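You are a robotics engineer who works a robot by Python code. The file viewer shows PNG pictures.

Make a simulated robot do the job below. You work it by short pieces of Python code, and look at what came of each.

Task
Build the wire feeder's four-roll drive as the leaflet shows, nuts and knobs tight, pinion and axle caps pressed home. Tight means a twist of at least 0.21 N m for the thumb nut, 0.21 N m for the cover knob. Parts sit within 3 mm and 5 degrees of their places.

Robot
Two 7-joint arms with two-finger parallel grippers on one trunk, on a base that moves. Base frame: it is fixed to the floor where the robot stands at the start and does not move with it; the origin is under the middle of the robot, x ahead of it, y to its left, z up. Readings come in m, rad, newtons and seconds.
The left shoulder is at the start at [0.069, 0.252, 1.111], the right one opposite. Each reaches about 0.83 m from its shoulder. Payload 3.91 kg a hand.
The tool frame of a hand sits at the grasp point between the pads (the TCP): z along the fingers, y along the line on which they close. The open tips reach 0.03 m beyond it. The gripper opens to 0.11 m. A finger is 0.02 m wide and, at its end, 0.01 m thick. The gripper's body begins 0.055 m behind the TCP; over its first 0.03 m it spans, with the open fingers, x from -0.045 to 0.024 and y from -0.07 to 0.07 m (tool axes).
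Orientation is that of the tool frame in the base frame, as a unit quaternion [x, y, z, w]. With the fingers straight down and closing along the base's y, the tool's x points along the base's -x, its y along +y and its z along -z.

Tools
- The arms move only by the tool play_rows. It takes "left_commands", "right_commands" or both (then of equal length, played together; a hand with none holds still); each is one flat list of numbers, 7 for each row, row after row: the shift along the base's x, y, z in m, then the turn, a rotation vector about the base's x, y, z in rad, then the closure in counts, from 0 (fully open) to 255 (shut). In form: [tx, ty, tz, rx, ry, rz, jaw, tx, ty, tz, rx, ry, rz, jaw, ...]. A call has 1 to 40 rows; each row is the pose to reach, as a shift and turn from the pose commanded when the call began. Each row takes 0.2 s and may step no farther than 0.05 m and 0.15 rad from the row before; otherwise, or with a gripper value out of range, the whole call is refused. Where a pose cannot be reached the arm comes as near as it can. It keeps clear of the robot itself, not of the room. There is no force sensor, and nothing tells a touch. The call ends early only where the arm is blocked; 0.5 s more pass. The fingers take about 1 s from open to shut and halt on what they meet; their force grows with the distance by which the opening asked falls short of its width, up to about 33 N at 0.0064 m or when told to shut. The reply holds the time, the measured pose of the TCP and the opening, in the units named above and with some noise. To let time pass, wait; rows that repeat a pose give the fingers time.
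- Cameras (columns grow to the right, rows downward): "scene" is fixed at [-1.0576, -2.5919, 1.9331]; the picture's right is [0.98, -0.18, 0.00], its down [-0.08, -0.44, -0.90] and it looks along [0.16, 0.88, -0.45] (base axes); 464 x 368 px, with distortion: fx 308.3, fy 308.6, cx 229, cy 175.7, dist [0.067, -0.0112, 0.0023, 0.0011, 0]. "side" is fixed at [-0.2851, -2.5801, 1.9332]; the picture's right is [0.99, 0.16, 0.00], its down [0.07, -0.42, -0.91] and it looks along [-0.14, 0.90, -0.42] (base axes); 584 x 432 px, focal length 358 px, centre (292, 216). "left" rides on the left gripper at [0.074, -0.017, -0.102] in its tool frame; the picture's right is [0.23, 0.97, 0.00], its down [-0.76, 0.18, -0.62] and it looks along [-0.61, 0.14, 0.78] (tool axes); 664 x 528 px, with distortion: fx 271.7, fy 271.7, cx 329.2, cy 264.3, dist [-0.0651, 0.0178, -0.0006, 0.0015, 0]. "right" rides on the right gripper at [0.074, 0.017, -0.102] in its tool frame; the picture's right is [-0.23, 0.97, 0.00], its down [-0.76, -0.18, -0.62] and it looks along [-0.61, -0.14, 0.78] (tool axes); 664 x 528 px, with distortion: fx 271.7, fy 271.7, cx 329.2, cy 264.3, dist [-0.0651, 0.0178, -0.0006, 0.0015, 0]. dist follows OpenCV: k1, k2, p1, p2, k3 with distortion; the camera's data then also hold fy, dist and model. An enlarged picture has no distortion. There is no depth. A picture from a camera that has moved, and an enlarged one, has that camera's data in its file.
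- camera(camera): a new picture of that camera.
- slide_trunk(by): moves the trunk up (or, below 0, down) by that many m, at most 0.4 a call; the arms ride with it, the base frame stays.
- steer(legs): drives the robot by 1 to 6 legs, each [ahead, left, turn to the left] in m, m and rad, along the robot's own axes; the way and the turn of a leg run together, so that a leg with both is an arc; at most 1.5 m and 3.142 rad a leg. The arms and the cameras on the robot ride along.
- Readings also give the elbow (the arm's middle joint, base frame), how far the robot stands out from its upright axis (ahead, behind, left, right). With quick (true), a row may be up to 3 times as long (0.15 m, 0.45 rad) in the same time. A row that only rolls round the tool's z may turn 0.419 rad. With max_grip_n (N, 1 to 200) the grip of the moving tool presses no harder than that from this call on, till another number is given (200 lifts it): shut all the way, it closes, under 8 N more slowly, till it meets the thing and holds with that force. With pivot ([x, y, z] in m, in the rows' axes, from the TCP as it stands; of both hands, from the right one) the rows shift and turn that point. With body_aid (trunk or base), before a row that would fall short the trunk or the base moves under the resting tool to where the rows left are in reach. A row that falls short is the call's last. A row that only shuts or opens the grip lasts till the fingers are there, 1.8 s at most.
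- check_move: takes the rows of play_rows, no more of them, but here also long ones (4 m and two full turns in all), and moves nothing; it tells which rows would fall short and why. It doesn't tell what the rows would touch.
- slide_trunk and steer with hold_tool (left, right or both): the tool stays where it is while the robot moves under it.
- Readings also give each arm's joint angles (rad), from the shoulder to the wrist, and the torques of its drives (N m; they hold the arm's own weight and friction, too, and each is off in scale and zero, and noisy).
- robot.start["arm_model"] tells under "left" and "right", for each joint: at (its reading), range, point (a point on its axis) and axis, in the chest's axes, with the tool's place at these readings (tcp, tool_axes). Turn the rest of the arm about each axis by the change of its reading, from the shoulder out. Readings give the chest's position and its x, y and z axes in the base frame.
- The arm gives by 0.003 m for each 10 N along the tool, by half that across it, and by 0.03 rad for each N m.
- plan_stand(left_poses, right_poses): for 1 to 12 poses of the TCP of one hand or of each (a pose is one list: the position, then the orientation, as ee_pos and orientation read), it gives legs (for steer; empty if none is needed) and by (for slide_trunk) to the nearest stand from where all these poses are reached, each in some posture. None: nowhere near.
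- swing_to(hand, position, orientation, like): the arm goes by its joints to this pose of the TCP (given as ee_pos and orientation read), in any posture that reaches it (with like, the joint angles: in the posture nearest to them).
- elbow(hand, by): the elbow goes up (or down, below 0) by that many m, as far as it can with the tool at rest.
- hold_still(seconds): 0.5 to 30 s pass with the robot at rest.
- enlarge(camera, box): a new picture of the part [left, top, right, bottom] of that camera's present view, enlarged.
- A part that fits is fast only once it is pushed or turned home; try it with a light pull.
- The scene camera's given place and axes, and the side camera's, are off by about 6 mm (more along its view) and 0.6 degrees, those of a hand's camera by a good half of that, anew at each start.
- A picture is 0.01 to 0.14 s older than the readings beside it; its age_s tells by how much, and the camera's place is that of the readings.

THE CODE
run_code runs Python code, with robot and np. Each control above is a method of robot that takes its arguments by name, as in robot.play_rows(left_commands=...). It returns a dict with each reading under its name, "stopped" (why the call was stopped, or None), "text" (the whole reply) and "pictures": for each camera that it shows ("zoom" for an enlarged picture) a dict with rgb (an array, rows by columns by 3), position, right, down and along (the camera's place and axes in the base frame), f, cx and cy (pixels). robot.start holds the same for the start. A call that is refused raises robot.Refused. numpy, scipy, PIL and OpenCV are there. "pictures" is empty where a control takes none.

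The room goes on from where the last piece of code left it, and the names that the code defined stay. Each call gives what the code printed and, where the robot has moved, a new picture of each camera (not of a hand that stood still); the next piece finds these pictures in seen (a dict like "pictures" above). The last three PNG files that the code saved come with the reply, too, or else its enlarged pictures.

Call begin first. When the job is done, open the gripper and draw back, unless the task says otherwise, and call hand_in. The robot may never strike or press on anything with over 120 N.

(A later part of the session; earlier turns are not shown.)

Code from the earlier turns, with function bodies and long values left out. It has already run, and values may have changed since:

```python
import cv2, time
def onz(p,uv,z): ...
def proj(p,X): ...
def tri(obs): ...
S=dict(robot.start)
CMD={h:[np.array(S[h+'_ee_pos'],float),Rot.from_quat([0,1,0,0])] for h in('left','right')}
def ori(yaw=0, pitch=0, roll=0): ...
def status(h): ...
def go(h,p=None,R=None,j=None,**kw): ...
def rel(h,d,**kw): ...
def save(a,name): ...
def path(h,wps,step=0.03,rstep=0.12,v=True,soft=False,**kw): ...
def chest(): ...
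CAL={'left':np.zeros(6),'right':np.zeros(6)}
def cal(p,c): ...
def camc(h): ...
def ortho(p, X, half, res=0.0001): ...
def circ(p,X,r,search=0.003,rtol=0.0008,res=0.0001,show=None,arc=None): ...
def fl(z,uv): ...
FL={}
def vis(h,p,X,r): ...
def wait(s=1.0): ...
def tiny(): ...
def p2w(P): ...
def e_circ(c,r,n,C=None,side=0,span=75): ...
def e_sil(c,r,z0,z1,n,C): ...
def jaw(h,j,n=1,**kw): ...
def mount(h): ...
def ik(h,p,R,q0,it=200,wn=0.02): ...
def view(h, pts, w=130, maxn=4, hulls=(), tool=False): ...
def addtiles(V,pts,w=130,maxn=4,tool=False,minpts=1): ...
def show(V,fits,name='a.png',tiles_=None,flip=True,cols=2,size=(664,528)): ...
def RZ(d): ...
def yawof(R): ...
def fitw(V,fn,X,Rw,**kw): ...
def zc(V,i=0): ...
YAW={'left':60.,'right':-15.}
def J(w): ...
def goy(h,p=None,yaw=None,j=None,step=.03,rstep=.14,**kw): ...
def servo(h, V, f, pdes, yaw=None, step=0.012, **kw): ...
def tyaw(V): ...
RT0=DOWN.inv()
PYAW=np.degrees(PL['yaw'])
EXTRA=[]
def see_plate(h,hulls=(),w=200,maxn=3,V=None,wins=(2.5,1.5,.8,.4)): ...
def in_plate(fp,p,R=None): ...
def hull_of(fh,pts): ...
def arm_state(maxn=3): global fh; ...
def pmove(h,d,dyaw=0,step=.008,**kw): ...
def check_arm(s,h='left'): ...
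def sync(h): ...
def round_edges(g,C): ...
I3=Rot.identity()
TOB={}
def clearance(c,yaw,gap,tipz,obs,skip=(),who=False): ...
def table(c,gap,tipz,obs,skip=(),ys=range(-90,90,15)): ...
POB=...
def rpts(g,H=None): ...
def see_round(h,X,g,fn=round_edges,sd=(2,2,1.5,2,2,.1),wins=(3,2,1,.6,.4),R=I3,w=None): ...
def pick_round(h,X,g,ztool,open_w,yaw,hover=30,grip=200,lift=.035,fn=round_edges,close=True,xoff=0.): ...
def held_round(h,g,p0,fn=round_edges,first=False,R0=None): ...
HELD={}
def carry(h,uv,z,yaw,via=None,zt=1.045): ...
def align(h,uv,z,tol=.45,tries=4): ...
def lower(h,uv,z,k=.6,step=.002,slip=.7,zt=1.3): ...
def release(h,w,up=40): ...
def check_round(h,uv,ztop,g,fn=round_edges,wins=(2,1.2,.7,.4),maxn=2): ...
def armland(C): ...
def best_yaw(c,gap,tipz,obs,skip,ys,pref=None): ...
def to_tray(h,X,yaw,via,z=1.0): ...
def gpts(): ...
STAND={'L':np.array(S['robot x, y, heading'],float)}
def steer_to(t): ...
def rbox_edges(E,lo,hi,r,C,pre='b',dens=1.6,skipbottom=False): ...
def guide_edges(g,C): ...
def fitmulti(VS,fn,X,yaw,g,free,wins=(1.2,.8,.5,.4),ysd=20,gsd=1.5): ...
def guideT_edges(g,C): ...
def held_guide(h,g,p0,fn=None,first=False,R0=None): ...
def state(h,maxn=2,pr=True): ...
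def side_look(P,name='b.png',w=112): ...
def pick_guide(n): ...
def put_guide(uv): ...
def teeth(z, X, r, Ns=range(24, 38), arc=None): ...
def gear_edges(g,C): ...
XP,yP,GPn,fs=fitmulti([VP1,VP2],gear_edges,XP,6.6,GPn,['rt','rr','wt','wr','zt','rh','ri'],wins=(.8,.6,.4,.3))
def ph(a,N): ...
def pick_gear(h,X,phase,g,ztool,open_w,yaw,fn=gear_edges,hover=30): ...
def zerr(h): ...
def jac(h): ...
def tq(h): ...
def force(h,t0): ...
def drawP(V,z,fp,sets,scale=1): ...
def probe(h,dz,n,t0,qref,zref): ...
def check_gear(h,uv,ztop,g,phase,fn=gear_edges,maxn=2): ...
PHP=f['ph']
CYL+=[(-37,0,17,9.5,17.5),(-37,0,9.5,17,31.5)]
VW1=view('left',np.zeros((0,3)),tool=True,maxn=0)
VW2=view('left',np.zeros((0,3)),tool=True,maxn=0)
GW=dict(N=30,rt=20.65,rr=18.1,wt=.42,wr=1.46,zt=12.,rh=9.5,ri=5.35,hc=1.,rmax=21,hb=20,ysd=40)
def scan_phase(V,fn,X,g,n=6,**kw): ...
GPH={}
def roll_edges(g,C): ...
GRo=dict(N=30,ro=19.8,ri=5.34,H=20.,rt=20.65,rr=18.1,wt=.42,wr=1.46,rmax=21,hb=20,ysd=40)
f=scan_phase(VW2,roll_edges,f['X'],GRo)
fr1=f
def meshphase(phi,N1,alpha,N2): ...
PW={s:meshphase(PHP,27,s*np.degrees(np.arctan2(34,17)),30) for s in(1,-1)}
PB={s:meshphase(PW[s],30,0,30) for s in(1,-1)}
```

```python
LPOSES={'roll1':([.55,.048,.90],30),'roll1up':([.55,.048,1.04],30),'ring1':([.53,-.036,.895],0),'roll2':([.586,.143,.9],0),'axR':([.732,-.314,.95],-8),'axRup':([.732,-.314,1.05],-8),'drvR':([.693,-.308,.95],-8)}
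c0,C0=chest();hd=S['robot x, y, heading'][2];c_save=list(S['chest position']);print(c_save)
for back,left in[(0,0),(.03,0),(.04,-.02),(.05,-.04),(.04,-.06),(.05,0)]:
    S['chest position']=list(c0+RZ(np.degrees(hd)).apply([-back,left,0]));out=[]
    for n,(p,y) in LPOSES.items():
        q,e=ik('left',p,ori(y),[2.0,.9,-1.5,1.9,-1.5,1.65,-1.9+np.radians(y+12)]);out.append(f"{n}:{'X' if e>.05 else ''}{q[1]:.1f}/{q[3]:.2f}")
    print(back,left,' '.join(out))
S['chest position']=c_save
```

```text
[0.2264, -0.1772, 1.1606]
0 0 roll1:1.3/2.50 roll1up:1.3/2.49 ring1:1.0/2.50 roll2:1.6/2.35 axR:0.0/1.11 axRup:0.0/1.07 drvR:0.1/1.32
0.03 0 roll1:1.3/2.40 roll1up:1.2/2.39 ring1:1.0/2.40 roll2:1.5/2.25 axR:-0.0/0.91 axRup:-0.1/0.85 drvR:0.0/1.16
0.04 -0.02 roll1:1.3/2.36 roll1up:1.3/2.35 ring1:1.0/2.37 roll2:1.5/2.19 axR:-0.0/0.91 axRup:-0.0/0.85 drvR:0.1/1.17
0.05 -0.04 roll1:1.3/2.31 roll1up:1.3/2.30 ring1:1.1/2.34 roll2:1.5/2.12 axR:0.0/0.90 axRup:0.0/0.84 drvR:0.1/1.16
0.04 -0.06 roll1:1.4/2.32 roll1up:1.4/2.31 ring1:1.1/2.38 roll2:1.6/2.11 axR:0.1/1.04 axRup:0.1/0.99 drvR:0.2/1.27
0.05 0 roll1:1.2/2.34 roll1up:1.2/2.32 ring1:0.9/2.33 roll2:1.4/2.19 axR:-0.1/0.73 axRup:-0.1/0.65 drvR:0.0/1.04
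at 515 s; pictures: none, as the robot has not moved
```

```python
goy('left',[0.62,0.08,1.04],30,v=False)
STAND['L2']=STAND['L']+np.r_[RZ(np.degrees(hd)).apply([-.035,-.04,0])[:2],0]
steer_to(STAND['L2'])
def pick_gear(h,X,phase,g,ztool,open_w,yaw,fn=gear_edges,hover=30,xoff=0.,want=None,frac=.65):
    goy(h,np.array(X)+[0,0,(ztool+hover)/1000],yaw,J(open_w),step=.02,v=False);wait(.8);sync(h)
    V,f=see_round(h,X,dict(ro=g['ro'],ri=g['ri'],rmax=21) if 'ro' in g else dict(ri=g['ri'],rmax=21,hb=20,rb=21,nobot=1) if 0 else g,round_edges if 'ro' in g else fn,sd=(2,2,1.,2,2,20),R=RZ(phase),wins=(2.5,1.5,1,.5) if 'ro' in g else (1.5,1,.7,.5,.3))
    if phase is not None and 'ro' in g:
        f=scan_phase(V,fn,f['X'],g)
    print('hover',f['X'],round(ph(f['yaw'],g['N']),2),f['p'].round(2),f['n']);assert f['n'][0]>frac*f['n'][1] and f['n'][0]>50
    dy=0 if want is None else ph(f['yaw']-want-tyaw(V),g['N']);print('turn',round(dy,1))
    servo(h,V,f,[xoff,0,ztool+5],dy,v=False);wait(.7)
    V,f=see_round(h,f['X'],g,fn,sd=(2,2,1.5,2,2,20),R=RZ(f['yaw']),wins=(1.5,1,.7,.5,.3));print('near',f['X'],round(ph(f['yaw'],g['N']),2),f['p'].round(2),f['n']);assert f['n'][0]>frac*f['n'][1] and f['n'][0]>40
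    servo(h,V,f,[xoff,0,ztool],step=.005,v=False)
    jaw(h,255,v=False);wait(.5);g1=S[h+'_finger_gap']
    rel(h,[0,0,.035],step=.008,v=False);wait(.7)
    R0=RT0*RZ(yawof(RT0.inv()*f['R']))
    V,fh=held_round(h,g,[xoff,0,ztool],fn,first=True,R0=R0);R0=RT0*RZ(yawof(RT0.inv()*fh['R']))
    print('gap',g1,S[h+'_finger_gap'],'held',fh['p'].round(2),fh['tilt'],'phase in hand',round(ph(yawof(RT0.inv()*R0),g['N']),2),fh['n']);return V,fh,R0
goy('left',[0.56,0.048,0.99],29.4,v=False)
V,fh,R0=pick_gear('left',fr1['X'],fr1['yaw'],GRo,19.,48,29.4,roll_edges,xoff=3.,want=PB[-1])
TOB.pop('roll1')
HELD['left']=dict(g=GRo,f=fh,H=20.,fn=roll_edges,R0=R0);uv=(20.3,-34.)
show(V,[fh],'b.png')
carry('left',uv,37+15,PYAW,via=(0.66,-0.1))
q=state('left',3);H=HELD['left'];show(H['V'],[H['fp'],H['f']],size=(500,398));
```

```text
[0.1497, -0.1984, -0.221] []
hover [0.5506 0.0492 0.8823] -1.2 [-1.07  0.55 49.84] (79, 88)
turn 0.2
near [0.5513 0.0491 0.8819] -1.48 [ 3.46  0.03 22.78] (76, 89)
gap 0.0387 0.0387 held [ 3.57  0.21 18.67] [-7.4  0.1] phase in hand 4.83 (69, 73)
hand [ 3.62  0.21 18.55] [-9.2  1.4] (67, 72) | plate (223, 257) [0.02 0.03 0.08] [-1.6  0.5  0.2] | bottom [ 17.26 -35.42  53.77] tilt [8. 2.] yaw -30.8
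at 537 s; pictures: scene, right, left, side, b.png, a.png
```

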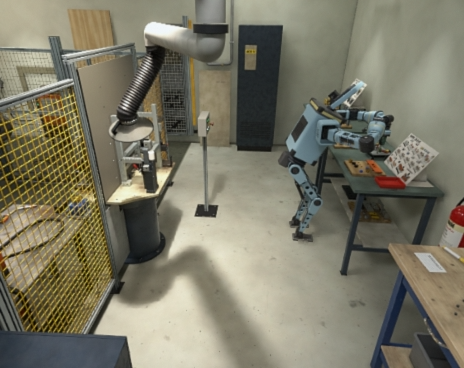

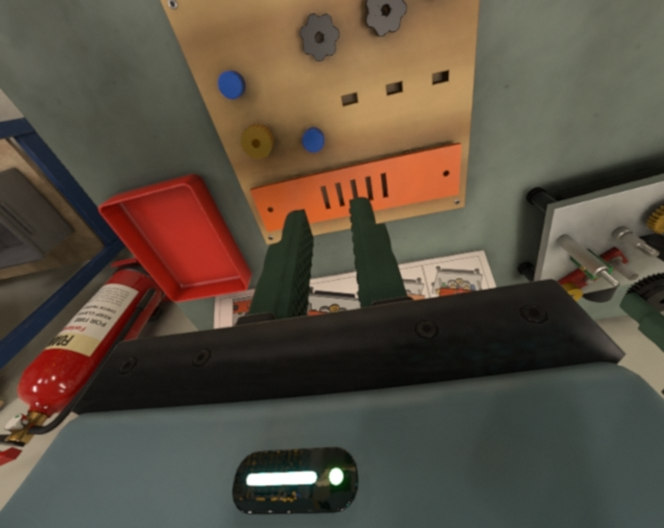

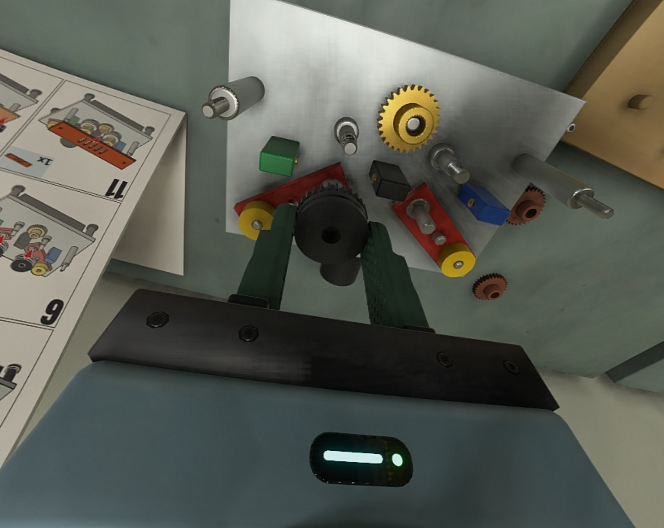

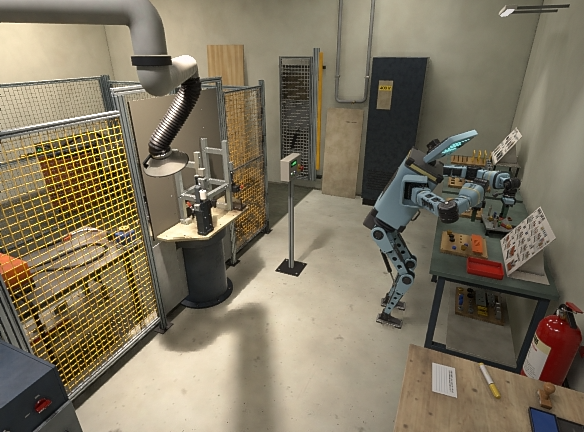

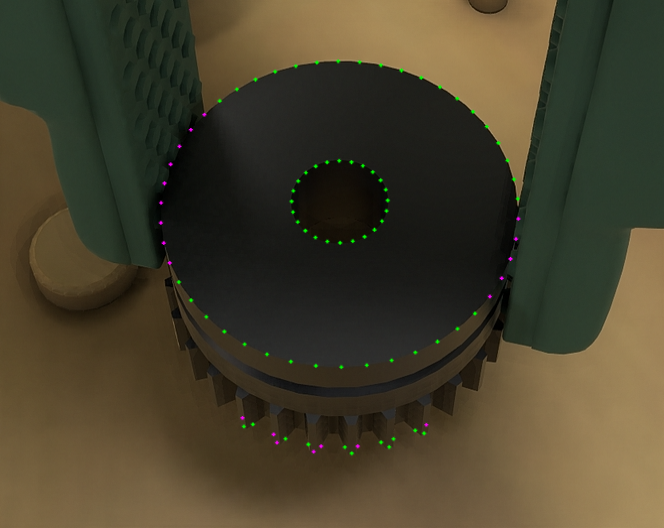

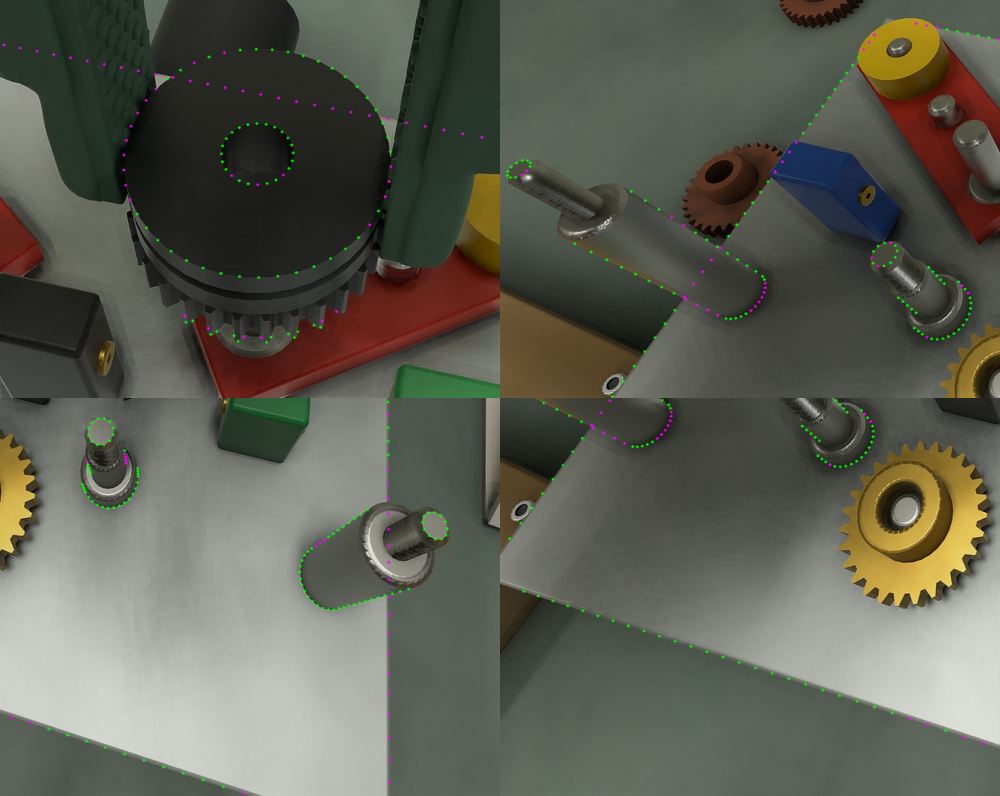

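```python
def put_roll(uv,want):
    h='left';H=HELD[h]
    pmove(h,[0,0,0],ph(want-yawof(H['Rq']),30),v=False)
    assert align(h,uv,39.2,.6)
    t0=tq(h)
    for z in(32,20,10.3):
        ok=lower(h,uv,z,step=.002);print(force(h,t0));assert ok
    pmove(h,[0,0,-1.5],step=.001,v=False);wait(.5);state(h);print(force(h,t0))
    yq=yawof(H['Rq'])
    release(h,46,40)
    return check_gear(h,uv,29.3,GRo,yq,roll_edges)
V,f,fp=put_roll(uv,PB[-1]);show(V,[f],tiles_=[0]);print(ph(f['ph'],30))
ROLL={-1:f['q']}
CYL+=[(20,-34,19,9.5,29)]
```

```text
hand [ 3.64  0.21 18.52] [-9.2  1.6] (69, 73) | plate (186, 201) [0.03 0.03 0.08] [-1.1  1.5  0.6] | bottom [ 20.31 -34.38  44.56] tilt [9. 1.] yaw -30.8
hand [ 3.65  0.22 18.5 ] [-9.8  1.5] (72, 76) | plate (192, 205) [0.03 0.03 0.07] [-0.2  0.1  1.4] | bottom [ 20.44 -33.91  39.35] tilt [9. 1.] yaw -30.8
hand [ 3.66  0.2  18.5 ] [-9.9  1. ] (76, 79) | plate (190, 207) [0.03 0.03 0.07] [-0.2  0.4  0.7] | bottom [ 20.14 -33.87  30.94] tilt [10.  1.] yaw -30.9
[-0.1 -0.2 -0.2]
hand [ 3.64  0.24 18.51] [-10.1   2.9] (69, 77) | plate (180, 190) [0.03 0.03 0.07] [-0.2  0.6 -0. ] | bottom [ 19.77 -33.63  19.85] tilt [9. 2.] yaw -30.9
[-0.3 -0.6  0.3]
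hand [ 3.61  0.23 18.59] [-9.   1.7] (64, 68) | plate (170, 187) [0.03 0.03 0.06] [-0.3  1.6  0.9] | bottom [ 20.57 -33.58  10.51] tilt [8. 1.] yaw -30.9
[-0.4 -0.9 -0.4]
hand [ 3.6   0.22 18.58] [-9.  1.] (61, 64) | plate (168, 180) [0.03 0.03 0.06] [-0.2  1.2  0.5] | bottom [ 20.17 -33.79   9.01] tilt [9. 0.] yaw -31.1
[-0.5 -1.1 -0.4]
top in plate [ 20.39 -33.88  28.29] phase -31.02 tilt [5. 1.] (70, 74) plate (193, 212) [-0.1  1.   0.7  1.5  0.8  3.2]
4.976118013508803
at 550 s; pictures: scene, left, side, a.png
```

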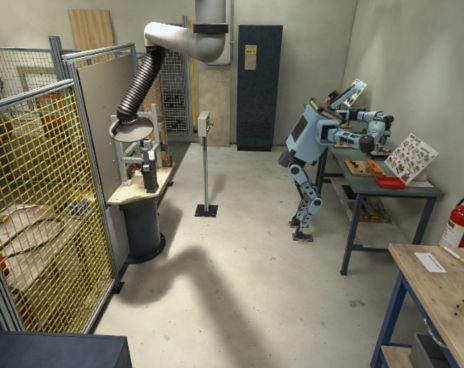

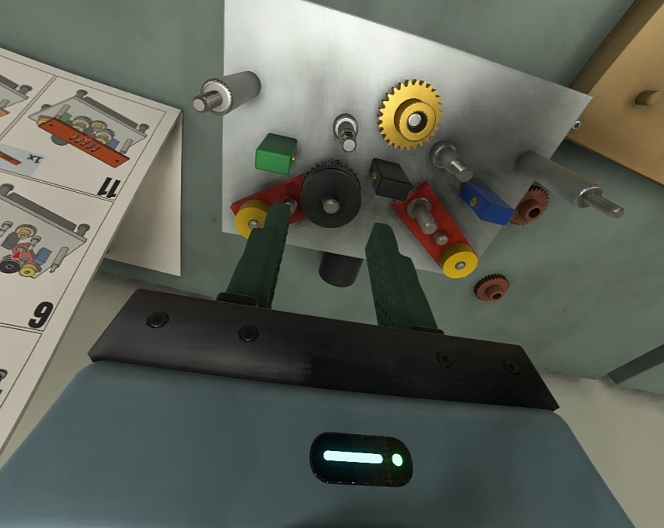

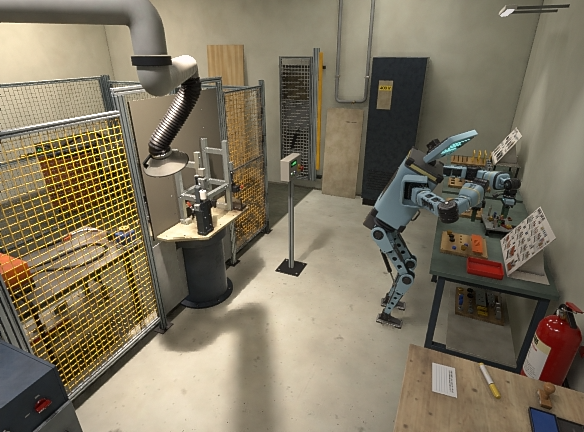

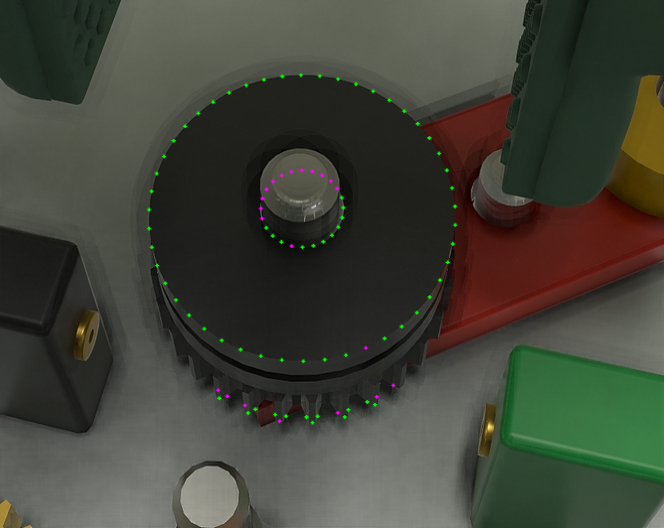

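```python
to_tray('left',FL['roll2'],0,(0.66,-0.08),z=.99)
V,fh,R0=pick_gear('left',FL['roll2'],0.,GRo,19.,48,0,roll_edges,xoff=3.,want=PB[1])
TOB.pop('roll2')
HELD['left']=dict(g=GRo,f=fh,H=20.,fn=roll_edges,R0=R0);uv=(19.9,34.)
carry('left',uv,37+15,PYAW,via=(0.66,-0.05))
q=state('left',3);H=HELD['left']
V,f,fp=put_roll(uv,PB[1]);show(V,[f],tiles_=[0]);print(ph(f['ph'],30))
ROLL[1]=f['q']
CYL+=[(20,34,19,9.5,29)]
```

```text
hover [0.5863 0.1429 0.8815] 1.21 [-0.48  1.05 50.03] (81, 90)
turn -2.8
near [0.5874 0.144  0.8822] 1.28 [ 2.9  -0.38 23.17] (78, 90)
gap 0.0378 0.0378 held [ 3.2   0.2  18.64] [-6.  -0.7] phase in hand 3.72 (73, 75)
hand [ 3.24  0.19 18.54] [-6.4 -1. ] (70, 74) | plate (222, 234) [0.03 0.03 0.05] [-0.6  0.9  0.8] | bottom [16.91 32.7  52.11] tilt [ 7. -6.] yaw 3.6
hand [ 3.24  0.19 18.54] [-7.4 -1.8] (70, 73) | plate (200, 205) [0.03 0.03 0.06] [-0.   0.6  0.1] | bottom [19.72 34.9  45.35] tilt [ 6. -6.] yaw 4.0
hand [ 3.24  0.19 18.53] [-7.2 -1.4] (72, 76) | plate (198, 207) [0.03 0.03 0.05] [-0.2  1.1  0.1] | bottom [20.05 33.68 39.36] tilt [ 6. -6.] yaw 4.0
hand [ 3.23  0.2  18.56] [-7.2 -0.5] (73, 75) | plate (192, 201) [0.03 0.03 0.05] [ 0.2 -0.2 -0.4] | bottom [20.02 33.38 32.15] tilt [ 7. -5.] yaw 4.0
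[-0.  -0.2  0. ]
hand [ 3.24  0.25 18.53] [-7.2  1. ] (68, 72) | plate (180, 187) [0.03 0.03 0.05] [ 0.  -0.4  0. ] | bottom [19.57 33.98 19.7 ] tilt [ 7. -3.] yaw 4.1
[-0.  -0.3  0.3]
hand [ 3.16  0.22 18.7 ] [-5.  -0.1] (59, 66) | plate (166, 172) [0.03 0.03 0.06] [0.2 1.1 0.3] | bottom [20.11 34.13 10.21] tilt [ 5. -5.] yaw 3.9
[-0.   0.1 -0. ]
hand [ 3.14  0.23 18.74] [-4.7  0.1] (59, 65) | plate (166, 171) [0.03 0.03 0.06] [ 0.5 -0.2  0.6] | bottom [20.32 34.21  8.55] tilt [ 5. -5.] yaw 4.0
[-0.3 -0.5 -0.3]
top in plate [20.44 34.17 28.5 ] phase 3.75 tilt [4. 2.] (66, 73) plate (195, 218) [ 0.4  0.8  0.3  1.2 -0.7  0.1]
3.7530840919714947
at 584 s; pictures: scene, left, side, a.png
```

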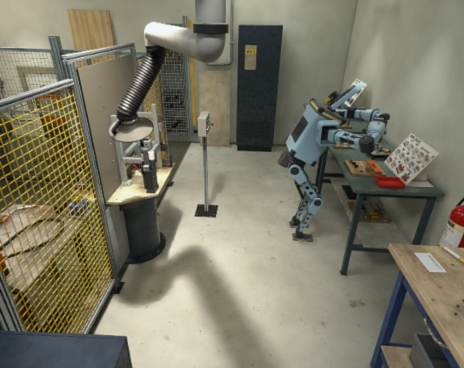

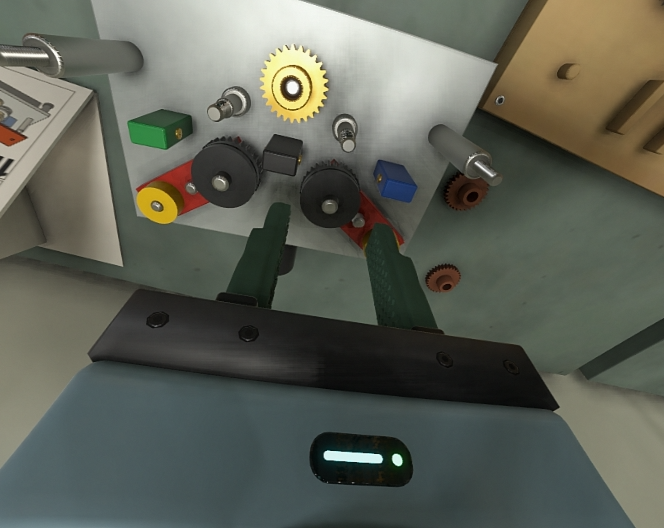

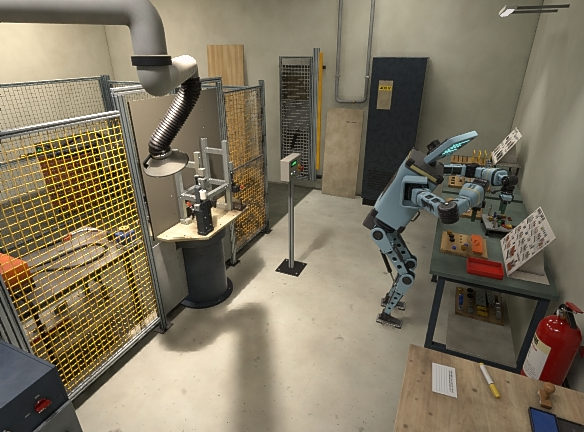

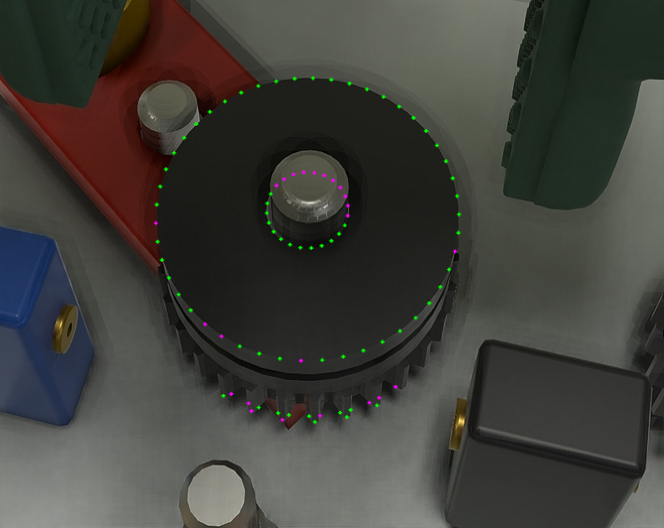

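```python
def pcam(V,fp,i):
    # camera of tile i in plate coordinates (m)
    t,Rm=mount(V['h']);q=dict(V['z'][i]);q['position']=fp['R'].inv().apply(t*1000-fp['p'])/1000;q['right'],q['down'],q['along']=(fp['R'].inv()*Rm).as_matrix().T;return q
LM={'bushL':([54.2,83.3,19.5],14.),'bushR':([54.6,-83.,19.5],14.),'rollL':([20.2,34.1,28.8],19.8),'rollR':([20.2,-33.9,28.8],19.8)}
obs={k:[] for k in LM};SV=[]
p=CMD['left'][0];goy('left',[p[0],p[1],1.04],v=False)
for P,y in(([10,0,135],-10),([25,20,135],80),([15,10,140],170)):
    goy('left',p2w(P),y,0,v=False);wait()
    V,fp=see_plate('left',maxn=3);print(fp['n'],fp['x'].round(1));SV.append((V,fp))
    for k,(c,r) in LM.items():
        if not vis('left',cal(V['base'],CAL['left']),p2w(c),r/1000): continue
        addtiles(V,p2w(rpts(dict(ro=r+2),1)+c),112,1);q=pcam(V,fp,-1);o=circ(q,np.array(c)/1000,r/1000,search=.002)
        if o[2]>.7: obs[k].append((q,proj(q,o[0])[0],o[1]/(q['position'][2]-c[2]/1000)))
for k in LM:
    if len(obs[k])>1:
        X,e=tri([(a,b) for a,b,c in obs[k]]);r=np.mean([c*(a['position'][2]-X[2]) for a,b,c in obs[k]]);print(k,(X*1000).round(2),e,round(r*1000,2));LM[k]=(X*1000,r*1000)
goy('left',p2w([0,0,145]),0,v=False)
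tiny()
```

```text
(252, 295) [-1.1  1.1 -0.1  0.4  0.6  0.8]
(195, 256) [-0.1 -0.2 -0.3 -0.4 -0.8  0.2]
(185, 245) [ 0.1  1.   0.  -0.6 -1.5  0. ]
bushL [54.51 83.79 19.19] [0.0001, 0.0001] 14.03
rollL [20.3  34.13 28.93] [0.0, 0.0001, 0.0001] 19.7
rollR [ 20.14 -33.99  28.98] [0.0001, 0.0002, 0.0002] 19.69
at 601 s; pictures: scene, left, side, z.png
```

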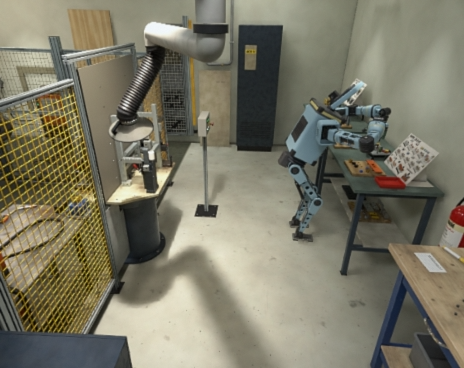

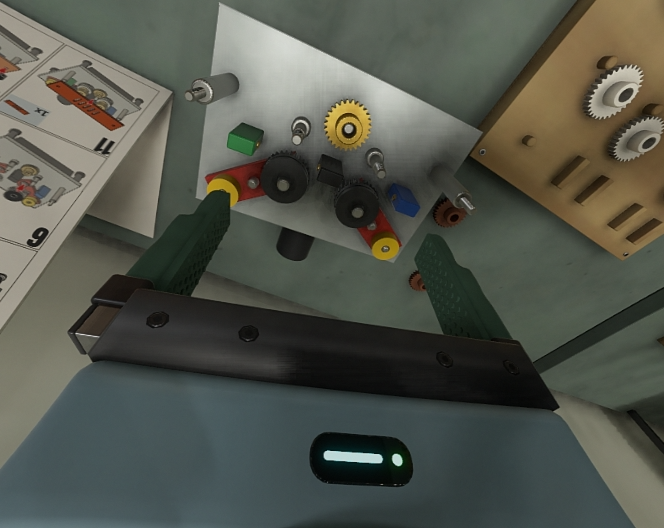

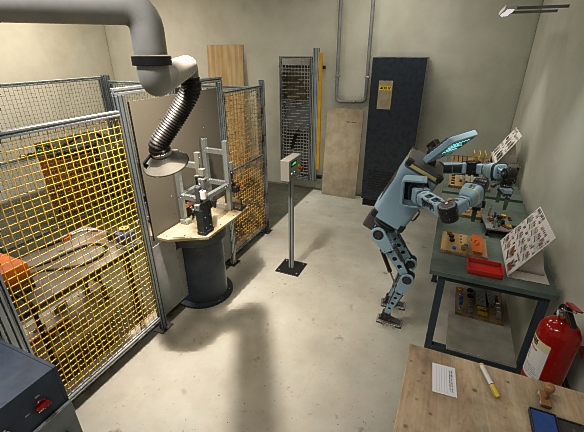

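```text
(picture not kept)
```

```python
def placed(name,fn,g,o,yaw):
    def ex(C):
        R=RZ(yaw);return {name+k:(R.apply(P)+o,R.apply(T)) for k,(P,T) in fn(g,R.inv().apply(C-o)).items()}
    return ex
EXTRA[:]=[placed('LMpin',gear_edges,GPn,np.array([-37.05,-.05,31.5]),PHP)]+[placed('LM'+k,round_edges,dict(ro=19.7),np.array(LM[k][0]),0) for k in('rollL','rollR')]
CYL[:]=[c for c in CYL if c[:2]!=(-37,0)]+[(-37,0,15.5,9.5,17),(-37,0,9,17.6,31),(20,34,4.5,29,37),(20,-34,4.5,29,37)]
goy('left',[0.62,0.0,1.05],-10,v=False)
steer_to(STAND['R'])
goy('right',[0.44,-0.58,1.02],-15,0,v=False);wait()
pk=camc('right');print(status('right'))
```

```text
[0.1468, -0.0409, -0.224] []
right p=[ 0.4388 -0.5818  1.0213] err_mm=[-1.2 -1.8  1.3] rerr=[0.2 0.1 0.1] gap=0.1099 q=[ 1.89  1.47 -1.25  1.96 -1.51  1.75 -2.61]
at 609 s; pictures: scene, right, left, side
```

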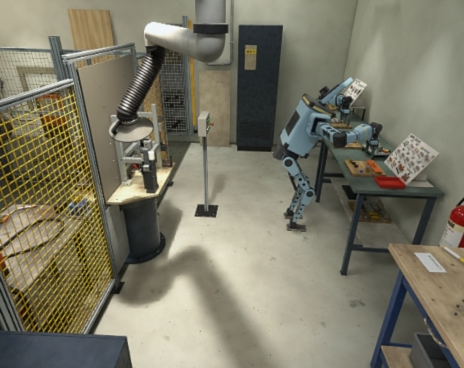

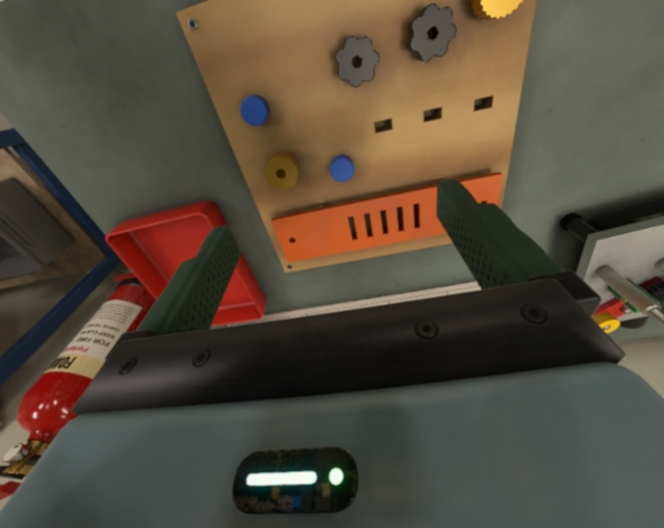

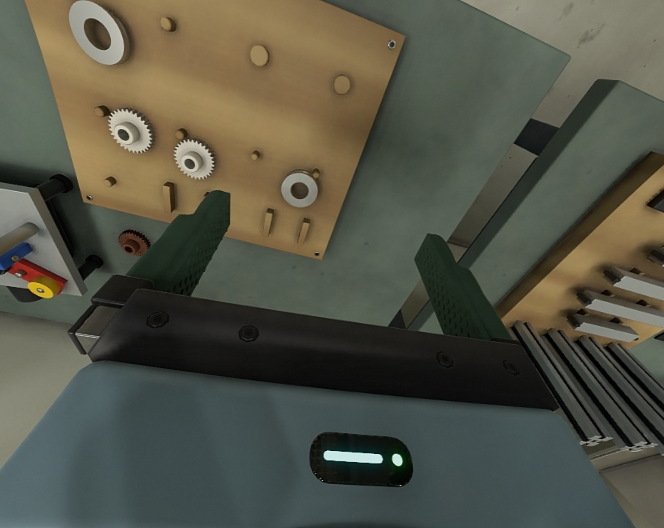

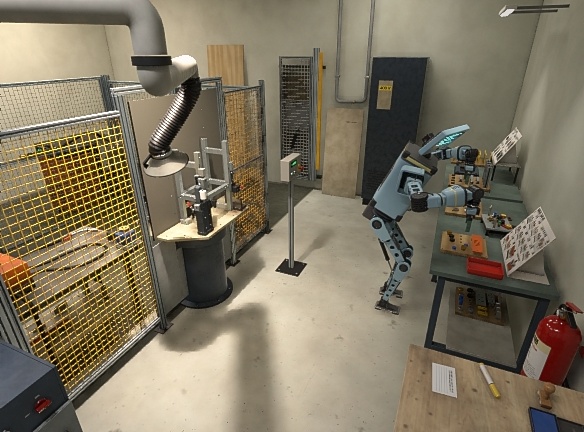

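```python
FR={'cap1':onz(pk,(342,169),.877),'cap2':onz(pk,(254,111),.877),'nut2':onz(pk,(281,173),.886),'knob2':onz(pk,(357,62),.886),'knob1':onz(pk,(432,33),.886)};print(FR)
def multi(h,names,F,r=14,H=22):
    V=view(h,np.zeros((0,3)),tool=True,maxn=0)
    for n in names: addtiles(V,F[n]+rpts(dict(ro=r),H)/1000,112,1)
    return V
go('right',[0.435,-0.60,0.955],ori(-20,10));wait();VC1=multi('right',['cap1','cap2','nut2'],FR)
go('right',[0.435,-0.59,0.97],ori(-70,0))
go('right',[0.425,-0.585,0.95],ori(-110,22));wait();VC2=multi('right',['cap1','cap2','nut2'],FR)
go('right',[0.425,-0.60,0.97],ori(-150,0))
go('right',[0.41,-0.60,0.96],ori(-200,8));wait();VC3=multi('right',['cap1','cap2','nut2'],FR)
go('right',[0.44,-0.59,0.98],ori(-110,0));YAW['right']=-110.
save(np.vstack([show(V,[],None,cols=3,size=(500,398)) for V in(VC1,VC2,VC3) if len(V['z'])==3]),'a.png');print([len(V['z']) for V in(VC1,VC2,VC3)])
```

```text
{'cap1': array([ 0.4534, -0.5768,  0.877 ]), 'cap2': array([ 0.3784, -0.6183,  0.877 ]), 'nut2': array([ 0.429 , -0.6242,  0.886 ]), 'knob2': array([ 0.3866, -0.5331,  0.886 ]), 'knob1': array([ 0.3945, -0.4818,  0.886 ])}
right p=[ 0.4337 -0.5997  0.9566] err_mm=[-1.3  0.3  1.6] rerr=[0.4 0.  0.1] gap=0.1099 q=[ 1.74  1.6  -1.33  2.04 -1.67  1.4  -2.56]
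right p=[ 0.4341 -0.5897  0.9701] err_mm=[-0.9  0.3  0.1] rerr=[-0.  -0.4 -0. ] gap=0.1099 q=[ 1.74  1.5  -1.25  1.96 -1.57  1.61 -1.68]
right p=[ 0.4244 -0.5866  0.9514] err_mm=[-0.6 -1.6  1.4] rerr=[ 0.3 -0.4  0.1] gap=0.1099 q=[ 1.68  1.4  -1.27  2.1  -1.9   1.84 -0.79]
right p=[ 0.4246 -0.6014  0.9713] err_mm=[-0.4 -1.4  1.3] rerr=[ 0.1  0.  -0.2] gap=0.1099 q=[ 1.65  1.54 -1.17  1.96 -1.57  1.61 -0.32]
right p=[ 0.4081 -0.6012  0.9607] err_mm=[-1.9 -1.2  0.7] rerr=[ 0.1 -0.1 -0.3] gap=0.1099 q=[ 1.6   1.51 -1.14  1.9  -1.52  1.71  0.53]
right p=[ 0.4385 -0.5916  0.9804] err_mm=[-1.5 -1.6  0.4] rerr=[-0.1 -0.2  0. ] gap=0.1099 q=[ 1.58  1.48 -1.04  1.95 -1.58  1.66 -0.99]
[3, 3, 3]
at 625 s; pictures: scene, right, side, a.png
```

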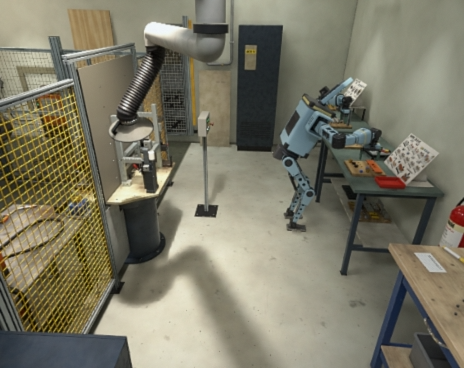

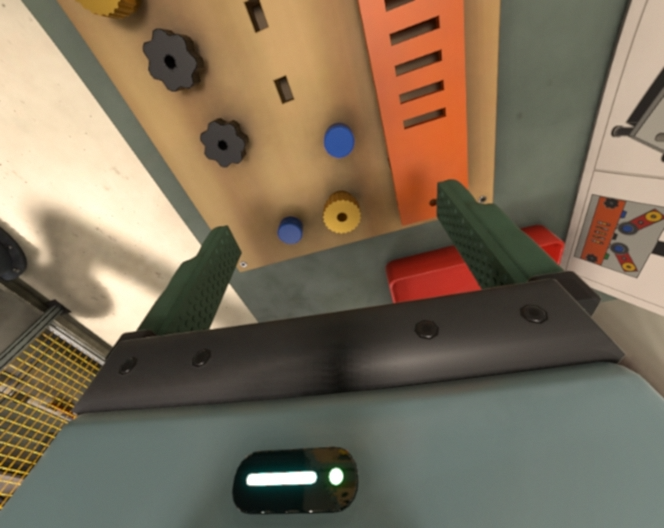

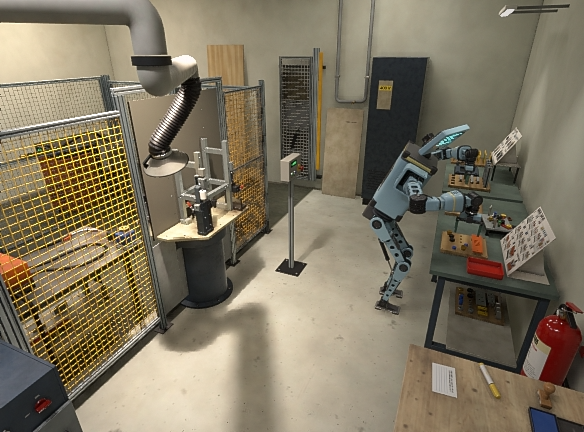

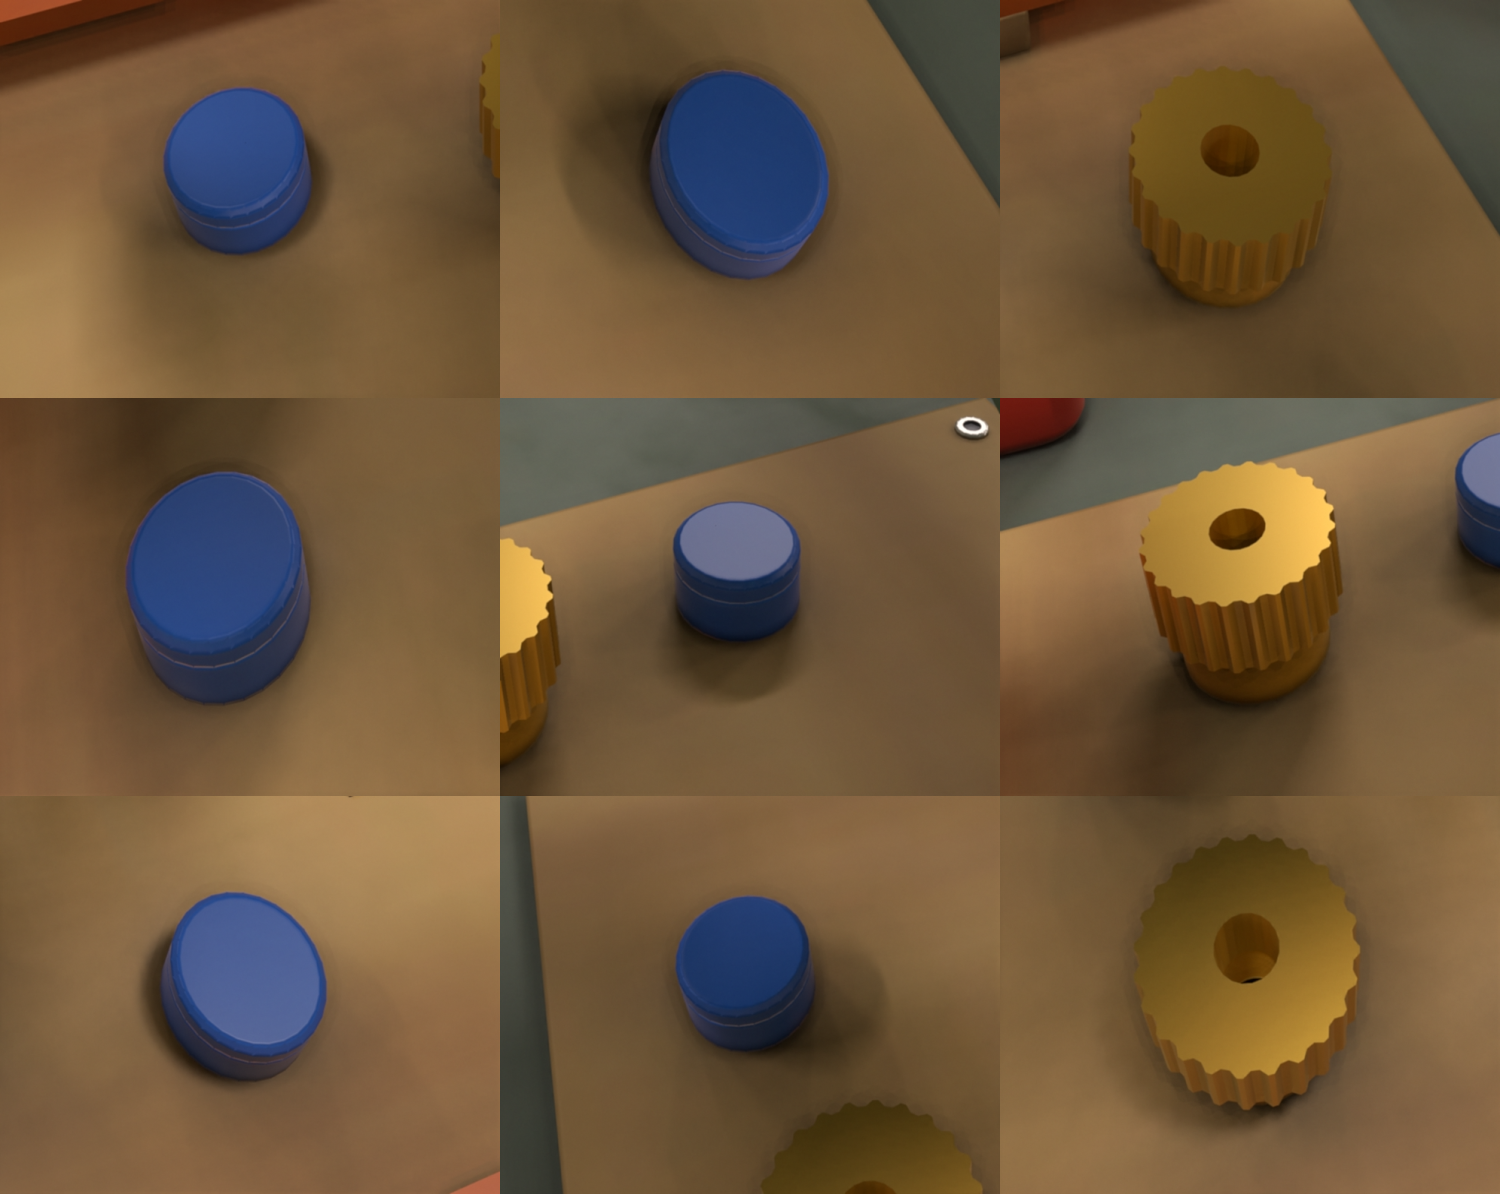

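```python
def cap_edges(g,C):
    r=g['ro'];d=np.hypot(C[0],C[1]);el=np.arctan2(C[2],max(d,1));c=g['c']
    E={}
    # outline of the rounded top rim (far side), of the flanks, and of the foot (near side)
    E['far']=e_circ([0,0,-c+c*np.cos(el)*.9],r-c+c*np.sin(el)*1.05,30,C,-1,80)
    E['sil']=e_sil([0,0],r,-2,-g['hb']+1,4,C);E['bot']=e_circ([0,0,-g['hb']],r-.15,26,C,1,72);return E
def tr3(i,uvs):
    return tri([(zc(V,i),fl(V['z'][i],((uv[0]-500*i)*664/500,(uv[1]-398*k)*524/398))) for k,(V,uv) in enumerate(zip((VC1,VC2,VC3),uvs))])
FR['cap1'],e=tr3(0,[(235,150),(216,560),(248,970)]);print(FR['cap1'],e)
FR['cap2'],e=tr3(1,[(744,160),(736,541),(743,952)]);print(FR['cap2'],e)
FR['nut2'],e=tr3(2,[(1230,151),(1237,528),(1246,948)]);print(FR['nut2'],e)
GC=dict(ro=10.,hb=12.,c=1.)
ims=[]
for i,n in enumerate(('cap1','cap2')):
    FR[n],_,g2,fs=fitmulti([VC1,VC2,VC3],cap_edges,FR[n],0,GC,['ro','hb'],wins=(1.5,1,.6,.4),ysd=.1);ims.append(show(VC2,fs[1:2],None,tiles_=[i],size=(500,398)))
GC=g2
def nut_edges(g,C):
    E={'hole':e_circ([0,0,0],g['ri'],24)}
    N=int(g['N']);a=np.arange(N)*2*np.pi/N;er=np.c_[np.cos(a),np.sin(a),0*a];et=np.c_[-np.sin(a),np.cos(a),0*a]
    a2=a+np.pi/N;er2=np.c_[np.cos(a2),np.sin(a2),0*a];et2=np.c_[-np.sin(a2),np.cos(a2),0*a]
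    E['tips']=(er*g['rt'],et);E['roots']=(er2*g['rr'],et2)
    c=(er[:,:2]@C[:2])/max(np.linalg.norm(C[:2]),1e-6);E['low']=(np.where((c<.6)[:,None],C+[0,0,1e3],er*g['rt']-[0,0,g['hh']]),et)
    P,T=e_circ([0,0,-g['hb']],g['rc'],12,C,1,45);seen_=(np.hypot(C[0],C[1])-g['rt'])/(C[2]+g['hh'])>(g['rt']-g['rc']+.8)/(g['hb']-g['hh'])
    E['foot']=(P if seen_ else P*0+C+[0,0,1e3],T);return E
for V in(VC2,VC3): print(teeth(zc(V,2),FR['nut2'],13.7,range(16,34)))
save(np.hstack(ims+[cv2.resize(ortho(zc(VC2,2),FR['nut2'],.018),(398,398))]),'a.png')
```

```text
[ 0.4547 -0.5765  0.8753] [0.0006, 0.0008, 0.0008]
[ 0.3784 -0.6185  0.876 ] [0.0001, 0.0009, 0.0008]
[ 0.4286 -0.6232  0.8885] [0.0001, 0.0008, 0.0008]
X [ 0.455  -0.5767  0.876 ] yaw -0.0 {'ro': (10.97, 0.06), 'hb': (12.47, 0.25)} [(64, 64), (57, 64), (63, 64)]
X [ 0.3788 -0.6186  0.8758] yaw 0.0 {'ro': (11.0, 0.06), 'hb': (12.08, 0.19)} [(62, 64), (54, 64), (63, 64)]
[(np.float64(11.254016822339723), 23, np.float64(3.010491795440862)), (np.float64(10.907142278996796), 22, np.float64(-5.573121906836454))]
[(np.float64(6.752539367598933), 23, np.float64(-3.387430231849747)), (np.float64(6.5129698306797374), 22, np.float64(-3.1176315268161527))]
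at 625 s; pictures: a.png
```

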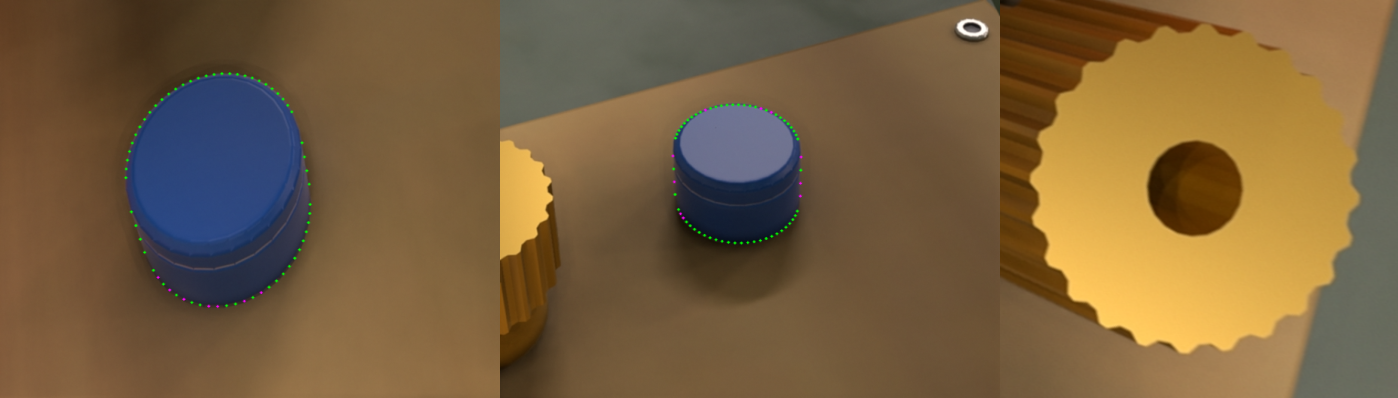

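```python
GC=dict(ro=11.,hb=12.3,c=1.)
V,fh=pick_round('right',FR['cap1'],GC,21.,34,-100,fn=cap_edges)
HELD['right']=dict(g=GC,f=fh,H=12.3,fn=cap_edges);uv=(20.25,34.1)
show(V,[fh],'b.png')
carry('right',uv,37+15,PYAW,via=(0.60,-0.38))
q=state('right',3);H=HELD['right'];show(H['V'],[H['fp'],H['f']],size=(500,398));
```

```text
hover [ 0.4551 -0.577   0.8763] [ 1.09  1.26 51.54] (62, 64)
near [ 0.4543 -0.5773  0.8765] [ 0.02 -0.02 26.02] (61, 64)
gap 0.0211 0.0211 held [-0.2  -0.49 21.64] [0.5 0.3] (44, 45)
hand [ 0.41 -0.39 21.12] [-0.4 -0.5] (43, 45) | plate (330, 412) [0.03 0.03 0.06] [0.6 0.4 0.4] | bottom [18.45 31.98 53.47] tilt [-2. -2.] yaw 0.0
at 640 s; pictures: scene, right, side, b.png, a.png
```

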